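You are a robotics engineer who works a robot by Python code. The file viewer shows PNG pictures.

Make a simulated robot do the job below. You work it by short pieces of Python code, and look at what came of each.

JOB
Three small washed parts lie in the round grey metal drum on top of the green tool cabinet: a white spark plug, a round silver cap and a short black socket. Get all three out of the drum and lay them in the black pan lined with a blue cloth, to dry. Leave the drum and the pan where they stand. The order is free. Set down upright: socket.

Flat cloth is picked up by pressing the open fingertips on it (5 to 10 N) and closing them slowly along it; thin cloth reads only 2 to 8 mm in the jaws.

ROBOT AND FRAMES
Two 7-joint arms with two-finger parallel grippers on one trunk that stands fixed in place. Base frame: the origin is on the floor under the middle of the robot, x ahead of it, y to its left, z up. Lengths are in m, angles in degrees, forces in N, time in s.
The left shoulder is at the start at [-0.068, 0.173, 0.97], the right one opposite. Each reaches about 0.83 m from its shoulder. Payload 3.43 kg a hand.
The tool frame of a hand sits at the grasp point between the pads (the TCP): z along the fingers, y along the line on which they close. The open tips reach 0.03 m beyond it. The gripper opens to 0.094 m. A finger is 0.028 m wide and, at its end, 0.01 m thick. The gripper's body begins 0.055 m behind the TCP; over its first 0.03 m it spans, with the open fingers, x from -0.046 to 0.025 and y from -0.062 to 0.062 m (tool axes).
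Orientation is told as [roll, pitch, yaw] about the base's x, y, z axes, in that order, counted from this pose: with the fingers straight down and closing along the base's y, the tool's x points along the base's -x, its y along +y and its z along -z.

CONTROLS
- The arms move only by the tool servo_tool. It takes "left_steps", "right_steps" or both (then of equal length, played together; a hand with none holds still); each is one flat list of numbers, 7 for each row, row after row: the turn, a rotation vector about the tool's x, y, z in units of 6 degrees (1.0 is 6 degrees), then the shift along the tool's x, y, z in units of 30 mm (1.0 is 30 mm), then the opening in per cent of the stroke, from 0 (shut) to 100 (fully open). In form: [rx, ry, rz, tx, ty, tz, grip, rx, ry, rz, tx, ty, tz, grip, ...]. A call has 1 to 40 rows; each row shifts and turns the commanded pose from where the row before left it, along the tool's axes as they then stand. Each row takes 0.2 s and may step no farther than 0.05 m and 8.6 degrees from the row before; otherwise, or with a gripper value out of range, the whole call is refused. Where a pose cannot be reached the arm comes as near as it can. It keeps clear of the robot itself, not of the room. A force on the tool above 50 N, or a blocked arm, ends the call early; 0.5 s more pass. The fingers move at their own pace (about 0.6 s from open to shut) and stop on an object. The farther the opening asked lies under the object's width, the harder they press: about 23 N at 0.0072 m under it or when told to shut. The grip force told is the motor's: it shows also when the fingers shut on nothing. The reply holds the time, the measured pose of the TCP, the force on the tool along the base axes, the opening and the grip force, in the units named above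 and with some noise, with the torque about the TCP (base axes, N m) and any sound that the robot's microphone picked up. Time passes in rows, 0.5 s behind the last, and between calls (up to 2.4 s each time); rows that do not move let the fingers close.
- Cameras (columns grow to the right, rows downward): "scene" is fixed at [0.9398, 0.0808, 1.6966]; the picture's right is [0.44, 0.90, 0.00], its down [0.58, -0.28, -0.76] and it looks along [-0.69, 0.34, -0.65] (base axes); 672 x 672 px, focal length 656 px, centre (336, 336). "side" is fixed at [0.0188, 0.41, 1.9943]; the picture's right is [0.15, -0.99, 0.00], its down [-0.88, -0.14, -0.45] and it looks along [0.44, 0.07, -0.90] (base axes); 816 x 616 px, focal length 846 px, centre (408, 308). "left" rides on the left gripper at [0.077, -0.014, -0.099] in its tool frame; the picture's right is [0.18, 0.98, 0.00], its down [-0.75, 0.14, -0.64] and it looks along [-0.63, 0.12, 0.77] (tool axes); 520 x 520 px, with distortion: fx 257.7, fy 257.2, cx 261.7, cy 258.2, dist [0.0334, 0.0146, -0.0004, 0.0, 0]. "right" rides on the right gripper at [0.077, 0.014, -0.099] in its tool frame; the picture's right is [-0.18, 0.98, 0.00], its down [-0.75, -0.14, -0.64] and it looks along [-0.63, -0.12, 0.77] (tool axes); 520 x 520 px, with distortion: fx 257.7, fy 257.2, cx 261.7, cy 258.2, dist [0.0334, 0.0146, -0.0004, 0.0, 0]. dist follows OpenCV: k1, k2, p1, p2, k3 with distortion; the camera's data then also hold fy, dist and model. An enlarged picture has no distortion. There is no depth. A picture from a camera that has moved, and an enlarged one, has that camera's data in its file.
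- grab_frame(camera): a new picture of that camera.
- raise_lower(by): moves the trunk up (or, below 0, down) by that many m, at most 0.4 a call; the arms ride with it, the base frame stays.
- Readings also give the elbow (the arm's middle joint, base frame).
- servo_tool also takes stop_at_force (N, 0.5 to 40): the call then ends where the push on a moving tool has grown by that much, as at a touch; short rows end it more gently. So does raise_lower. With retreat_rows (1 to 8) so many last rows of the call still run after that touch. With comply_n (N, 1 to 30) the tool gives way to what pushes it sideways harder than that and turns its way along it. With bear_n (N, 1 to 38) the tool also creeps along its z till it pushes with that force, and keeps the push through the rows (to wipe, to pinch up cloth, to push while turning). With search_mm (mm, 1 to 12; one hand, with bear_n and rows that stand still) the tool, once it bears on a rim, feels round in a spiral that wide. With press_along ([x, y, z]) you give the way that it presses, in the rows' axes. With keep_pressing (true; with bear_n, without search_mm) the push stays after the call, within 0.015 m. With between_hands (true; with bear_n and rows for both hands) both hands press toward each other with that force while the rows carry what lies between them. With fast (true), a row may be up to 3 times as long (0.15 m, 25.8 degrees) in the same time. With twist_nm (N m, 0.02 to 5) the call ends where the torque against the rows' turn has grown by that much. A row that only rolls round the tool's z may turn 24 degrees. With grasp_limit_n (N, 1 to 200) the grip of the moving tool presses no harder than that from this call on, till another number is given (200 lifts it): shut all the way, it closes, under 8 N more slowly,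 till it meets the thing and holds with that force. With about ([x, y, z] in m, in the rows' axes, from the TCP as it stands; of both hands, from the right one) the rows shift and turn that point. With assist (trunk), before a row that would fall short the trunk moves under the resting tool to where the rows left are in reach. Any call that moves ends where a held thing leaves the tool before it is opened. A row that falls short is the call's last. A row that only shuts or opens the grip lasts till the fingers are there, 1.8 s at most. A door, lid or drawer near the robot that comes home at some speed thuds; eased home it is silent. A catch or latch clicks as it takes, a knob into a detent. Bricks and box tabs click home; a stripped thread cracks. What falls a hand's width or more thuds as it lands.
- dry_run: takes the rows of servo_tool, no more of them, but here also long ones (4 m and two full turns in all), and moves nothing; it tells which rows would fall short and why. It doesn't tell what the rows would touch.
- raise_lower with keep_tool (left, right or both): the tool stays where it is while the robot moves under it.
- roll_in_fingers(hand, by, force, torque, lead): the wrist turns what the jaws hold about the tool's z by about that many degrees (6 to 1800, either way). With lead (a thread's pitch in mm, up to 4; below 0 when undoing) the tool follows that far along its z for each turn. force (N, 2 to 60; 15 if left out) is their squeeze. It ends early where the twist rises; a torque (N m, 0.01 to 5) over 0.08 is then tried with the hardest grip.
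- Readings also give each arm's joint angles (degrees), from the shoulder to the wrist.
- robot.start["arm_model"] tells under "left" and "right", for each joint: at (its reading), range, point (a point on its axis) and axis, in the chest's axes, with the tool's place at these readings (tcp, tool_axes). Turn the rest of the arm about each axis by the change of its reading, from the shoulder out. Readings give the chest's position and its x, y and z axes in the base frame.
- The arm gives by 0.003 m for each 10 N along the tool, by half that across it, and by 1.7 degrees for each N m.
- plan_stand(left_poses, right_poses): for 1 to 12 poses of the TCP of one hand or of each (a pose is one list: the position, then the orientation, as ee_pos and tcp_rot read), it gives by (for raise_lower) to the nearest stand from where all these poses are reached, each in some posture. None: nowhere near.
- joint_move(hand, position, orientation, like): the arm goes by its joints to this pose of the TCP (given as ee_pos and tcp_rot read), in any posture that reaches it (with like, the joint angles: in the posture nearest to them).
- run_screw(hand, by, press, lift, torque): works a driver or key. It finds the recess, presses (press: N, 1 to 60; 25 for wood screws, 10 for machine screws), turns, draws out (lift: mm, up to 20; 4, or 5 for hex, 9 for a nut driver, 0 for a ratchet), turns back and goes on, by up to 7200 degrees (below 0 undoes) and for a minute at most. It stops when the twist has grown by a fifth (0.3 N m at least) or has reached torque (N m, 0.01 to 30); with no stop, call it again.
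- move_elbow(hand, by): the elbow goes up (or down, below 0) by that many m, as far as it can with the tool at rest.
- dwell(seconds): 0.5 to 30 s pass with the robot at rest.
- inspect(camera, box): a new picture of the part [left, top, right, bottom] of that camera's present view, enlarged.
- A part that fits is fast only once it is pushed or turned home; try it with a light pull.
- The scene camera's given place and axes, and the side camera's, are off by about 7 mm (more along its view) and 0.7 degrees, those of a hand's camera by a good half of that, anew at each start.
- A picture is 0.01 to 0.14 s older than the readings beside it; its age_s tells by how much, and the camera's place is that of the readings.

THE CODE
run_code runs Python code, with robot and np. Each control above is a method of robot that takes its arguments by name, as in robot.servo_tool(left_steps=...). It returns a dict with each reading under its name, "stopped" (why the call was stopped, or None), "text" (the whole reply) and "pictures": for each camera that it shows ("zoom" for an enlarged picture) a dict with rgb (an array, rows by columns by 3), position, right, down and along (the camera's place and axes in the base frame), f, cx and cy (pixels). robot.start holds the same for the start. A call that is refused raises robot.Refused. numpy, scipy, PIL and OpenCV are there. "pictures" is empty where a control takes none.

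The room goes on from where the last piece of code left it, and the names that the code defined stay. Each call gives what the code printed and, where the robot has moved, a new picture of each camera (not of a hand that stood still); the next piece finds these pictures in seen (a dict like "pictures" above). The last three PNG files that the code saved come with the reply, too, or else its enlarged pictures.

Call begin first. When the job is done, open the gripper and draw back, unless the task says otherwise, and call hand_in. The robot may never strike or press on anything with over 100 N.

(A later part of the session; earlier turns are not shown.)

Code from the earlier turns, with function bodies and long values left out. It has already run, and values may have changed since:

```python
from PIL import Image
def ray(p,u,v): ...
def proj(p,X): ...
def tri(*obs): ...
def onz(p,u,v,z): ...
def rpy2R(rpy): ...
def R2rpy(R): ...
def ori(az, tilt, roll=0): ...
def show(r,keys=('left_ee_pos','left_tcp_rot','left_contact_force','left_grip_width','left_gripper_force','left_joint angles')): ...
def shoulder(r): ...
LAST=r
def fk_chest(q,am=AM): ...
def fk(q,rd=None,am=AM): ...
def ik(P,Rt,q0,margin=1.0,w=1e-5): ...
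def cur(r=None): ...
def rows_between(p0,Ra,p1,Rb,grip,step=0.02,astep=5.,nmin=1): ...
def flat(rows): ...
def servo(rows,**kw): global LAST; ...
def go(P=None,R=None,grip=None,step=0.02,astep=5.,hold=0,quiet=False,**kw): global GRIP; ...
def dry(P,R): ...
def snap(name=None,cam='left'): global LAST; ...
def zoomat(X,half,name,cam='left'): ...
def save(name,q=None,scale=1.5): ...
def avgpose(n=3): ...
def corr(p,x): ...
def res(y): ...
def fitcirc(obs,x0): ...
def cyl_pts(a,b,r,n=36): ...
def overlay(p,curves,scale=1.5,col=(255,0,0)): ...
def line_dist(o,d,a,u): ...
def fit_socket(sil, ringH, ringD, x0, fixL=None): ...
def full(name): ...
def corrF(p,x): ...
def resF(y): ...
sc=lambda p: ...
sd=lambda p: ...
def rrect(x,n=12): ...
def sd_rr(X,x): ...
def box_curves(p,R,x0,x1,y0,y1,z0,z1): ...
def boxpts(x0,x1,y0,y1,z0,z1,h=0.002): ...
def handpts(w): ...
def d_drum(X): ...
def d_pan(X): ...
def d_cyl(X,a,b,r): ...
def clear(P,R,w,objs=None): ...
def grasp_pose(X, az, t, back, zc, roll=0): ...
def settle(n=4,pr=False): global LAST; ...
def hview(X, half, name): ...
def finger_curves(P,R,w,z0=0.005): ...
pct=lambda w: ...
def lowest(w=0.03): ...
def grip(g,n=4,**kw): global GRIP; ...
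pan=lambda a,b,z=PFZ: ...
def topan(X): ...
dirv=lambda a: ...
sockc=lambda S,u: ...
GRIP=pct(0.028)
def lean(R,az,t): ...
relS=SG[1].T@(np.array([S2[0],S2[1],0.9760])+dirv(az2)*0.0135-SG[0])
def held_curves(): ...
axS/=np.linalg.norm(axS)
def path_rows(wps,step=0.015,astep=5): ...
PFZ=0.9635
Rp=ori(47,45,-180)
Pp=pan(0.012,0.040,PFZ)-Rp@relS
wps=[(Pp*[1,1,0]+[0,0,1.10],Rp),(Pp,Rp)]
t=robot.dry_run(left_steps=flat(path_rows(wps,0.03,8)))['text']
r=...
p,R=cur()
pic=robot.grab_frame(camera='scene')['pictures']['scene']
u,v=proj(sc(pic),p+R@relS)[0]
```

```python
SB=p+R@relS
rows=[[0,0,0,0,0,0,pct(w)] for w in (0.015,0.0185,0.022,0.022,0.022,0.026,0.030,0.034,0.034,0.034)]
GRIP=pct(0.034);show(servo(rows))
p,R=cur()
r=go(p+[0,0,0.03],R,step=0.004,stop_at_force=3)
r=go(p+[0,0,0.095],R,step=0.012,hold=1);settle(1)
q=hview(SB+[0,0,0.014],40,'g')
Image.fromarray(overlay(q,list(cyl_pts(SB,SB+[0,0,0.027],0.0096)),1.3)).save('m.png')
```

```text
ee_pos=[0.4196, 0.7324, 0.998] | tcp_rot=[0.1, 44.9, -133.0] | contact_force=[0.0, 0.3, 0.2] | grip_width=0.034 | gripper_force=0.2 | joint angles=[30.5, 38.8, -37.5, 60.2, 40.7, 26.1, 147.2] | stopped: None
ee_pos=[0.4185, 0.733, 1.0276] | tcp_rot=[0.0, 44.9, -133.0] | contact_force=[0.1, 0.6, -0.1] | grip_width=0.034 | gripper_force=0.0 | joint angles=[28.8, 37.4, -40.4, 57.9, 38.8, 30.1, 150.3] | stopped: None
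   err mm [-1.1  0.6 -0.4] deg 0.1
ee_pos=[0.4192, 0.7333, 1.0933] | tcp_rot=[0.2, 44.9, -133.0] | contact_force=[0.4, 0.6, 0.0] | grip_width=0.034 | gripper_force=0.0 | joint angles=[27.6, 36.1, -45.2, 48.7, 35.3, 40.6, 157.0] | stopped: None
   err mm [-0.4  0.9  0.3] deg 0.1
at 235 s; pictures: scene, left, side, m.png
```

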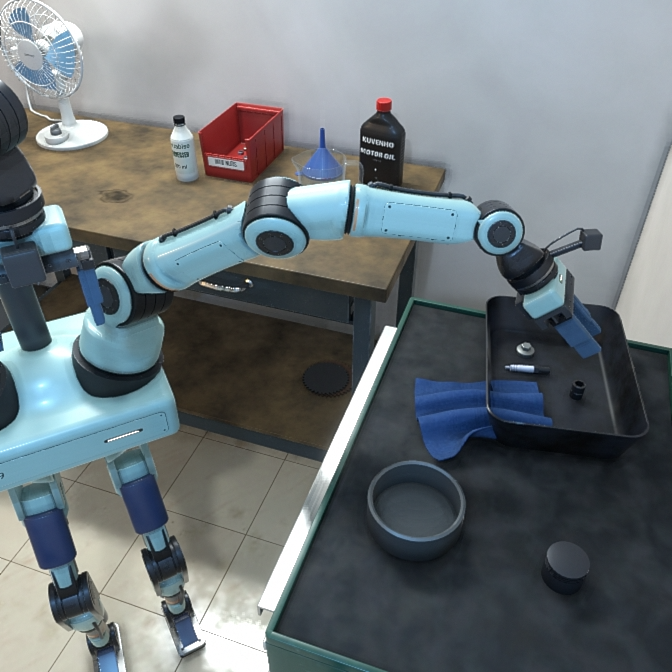

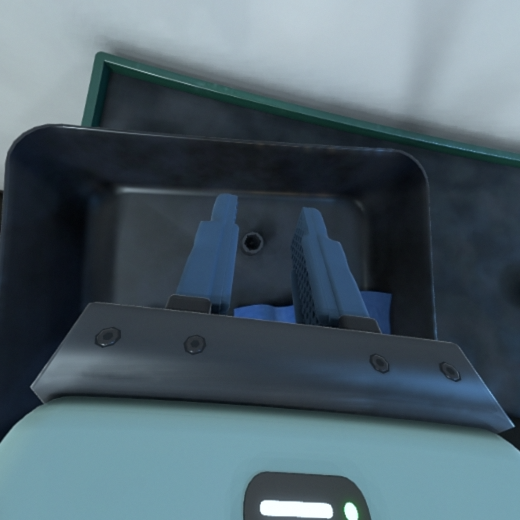

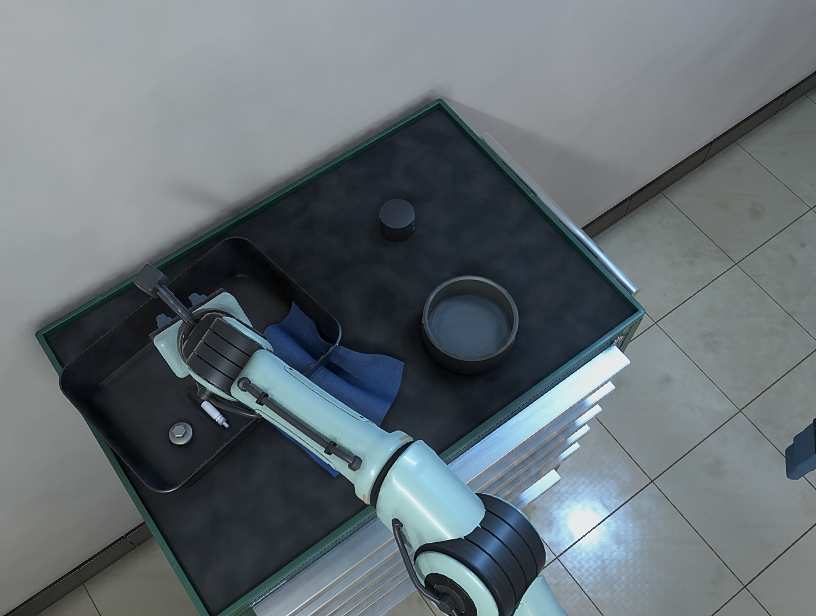

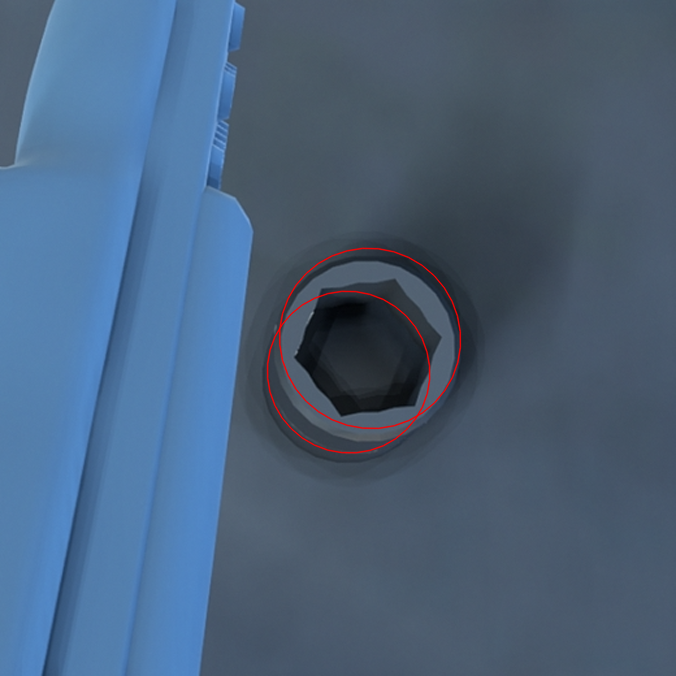

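```python
wps=[([0.39,0.62,1.15],ori(45,35,-150)),([0.34,0.46,1.20],ori(30,18,-70)),([0.25,0.347,1.25],ori(0,0,0))]
print(robot.dry_run(left_steps=flat(path_rows(wps,0.03,8)))['text'])
for P,Rn in wps:
    r=go(P,Rn,grip=100,step=0.02,astep=7)
    if r['stopped']:break
robot.dwell(seconds=4)
a=robot.inspect(camera='scene',box=[470,290,660,480])
b=robot.inspect(camera='side',box=[40,200,420,520])
c=robot.inspect(camera='side',box=[405,260,535,390])
```

```text
every row is in reach
ee_pos=[0.3901, 0.6187, 1.1513] | tcp_rot=[-19.0, 30.0, -169.7] | contact_force=[-0.1, -0.5, -0.2] | grip_width=0.0941 | gripper_force=0.1 | joint angles=[1.0, 17.4, -52.7, 69.2, 9.0, 47.0, 142.3] | stopped: None
   err mm [ 0.1 -1.3  1.3] deg 0.47
ee_pos=[0.3383, 0.4607, 1.1993] | tcp_rot=[-16.9, -6.2, 100.7] | contact_force=[0.6, 0.0, -0.4] | grip_width=0.0941 | gripper_force=0.0 | joint angles=[-15.8, -3.4, -36.2, 81.2, -21.6, 72.7, 76.8] | stopped: None
   err mm [-1.7  0.7 -0.7] deg 0.25
ee_pos=[0.2521, 0.3458, 1.2492] | tcp_rot=[0.2, -0.2, 0.0] | contact_force=[-0.1, -0.6, 0.0] | grip_width=0.0941 | gripper_force=0.1 | joint angles=[-32.7, -13.8, -26.9, 84.9, -27.6, 103.9, -2.0] | stopped: None
   err mm [ 2.1 -1.2 -0.8] deg 0.28
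at 248 s; pictures: scene, left, side, 349_zoom.png, 350_zoom.png, 351_zoom.png
```

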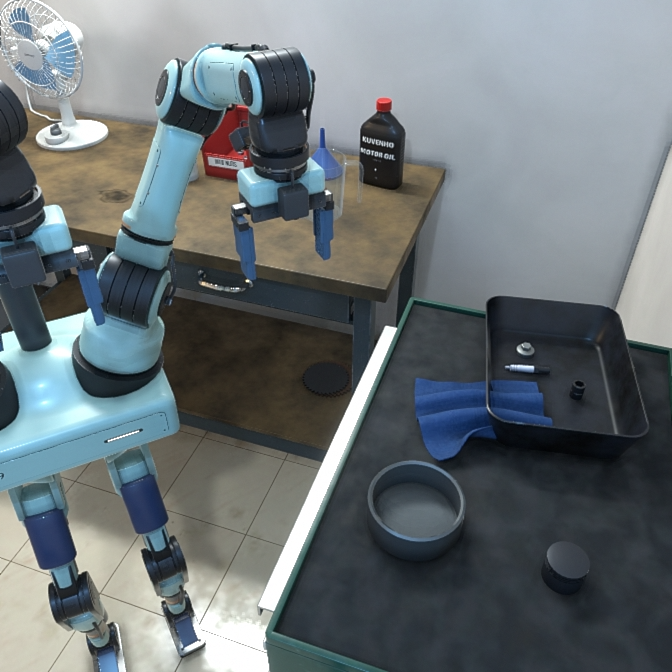

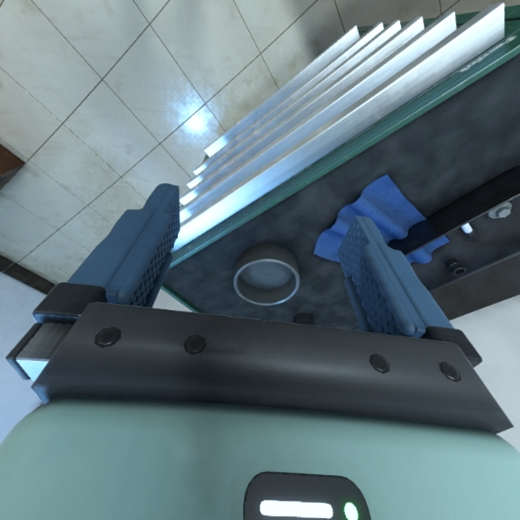

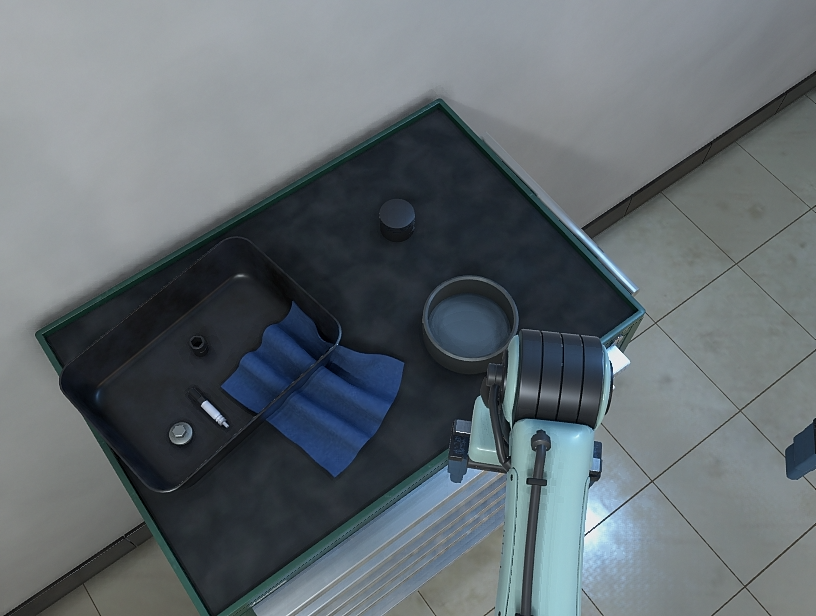

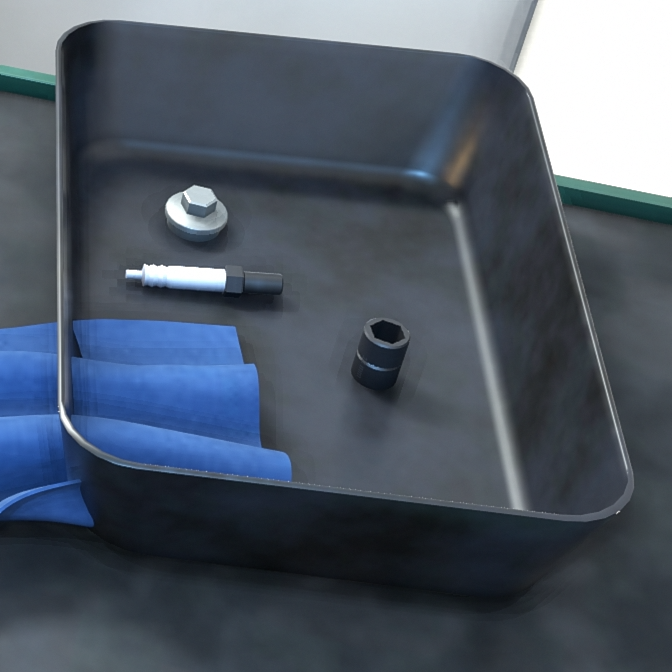

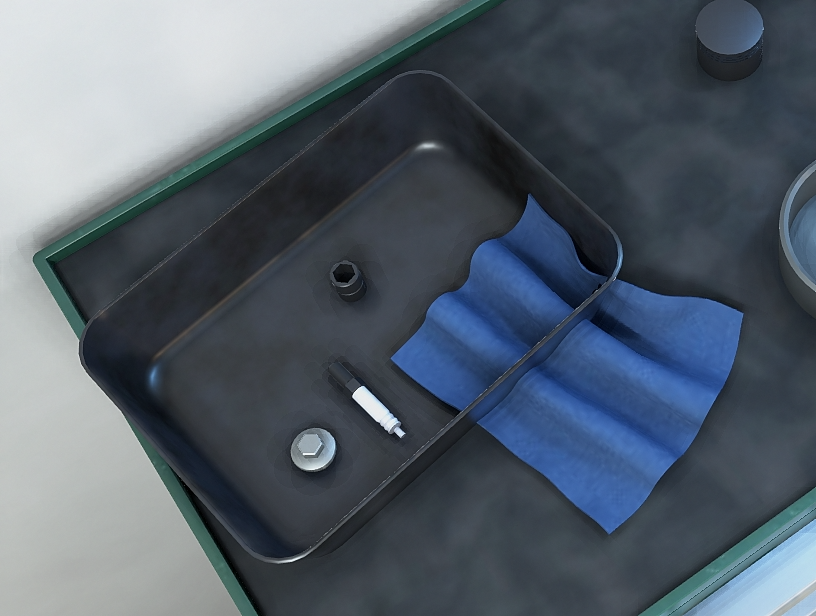

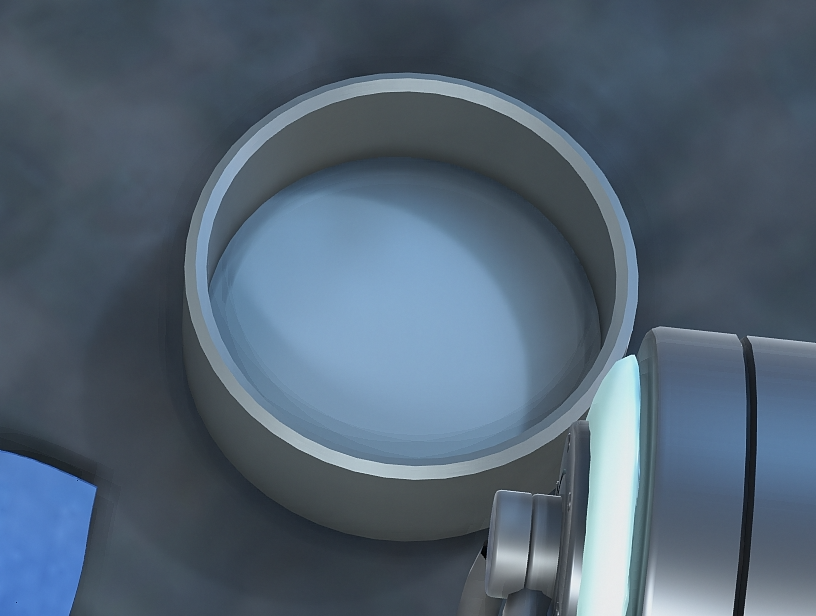

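Request:
hand_in()

```text
Handed in.
```

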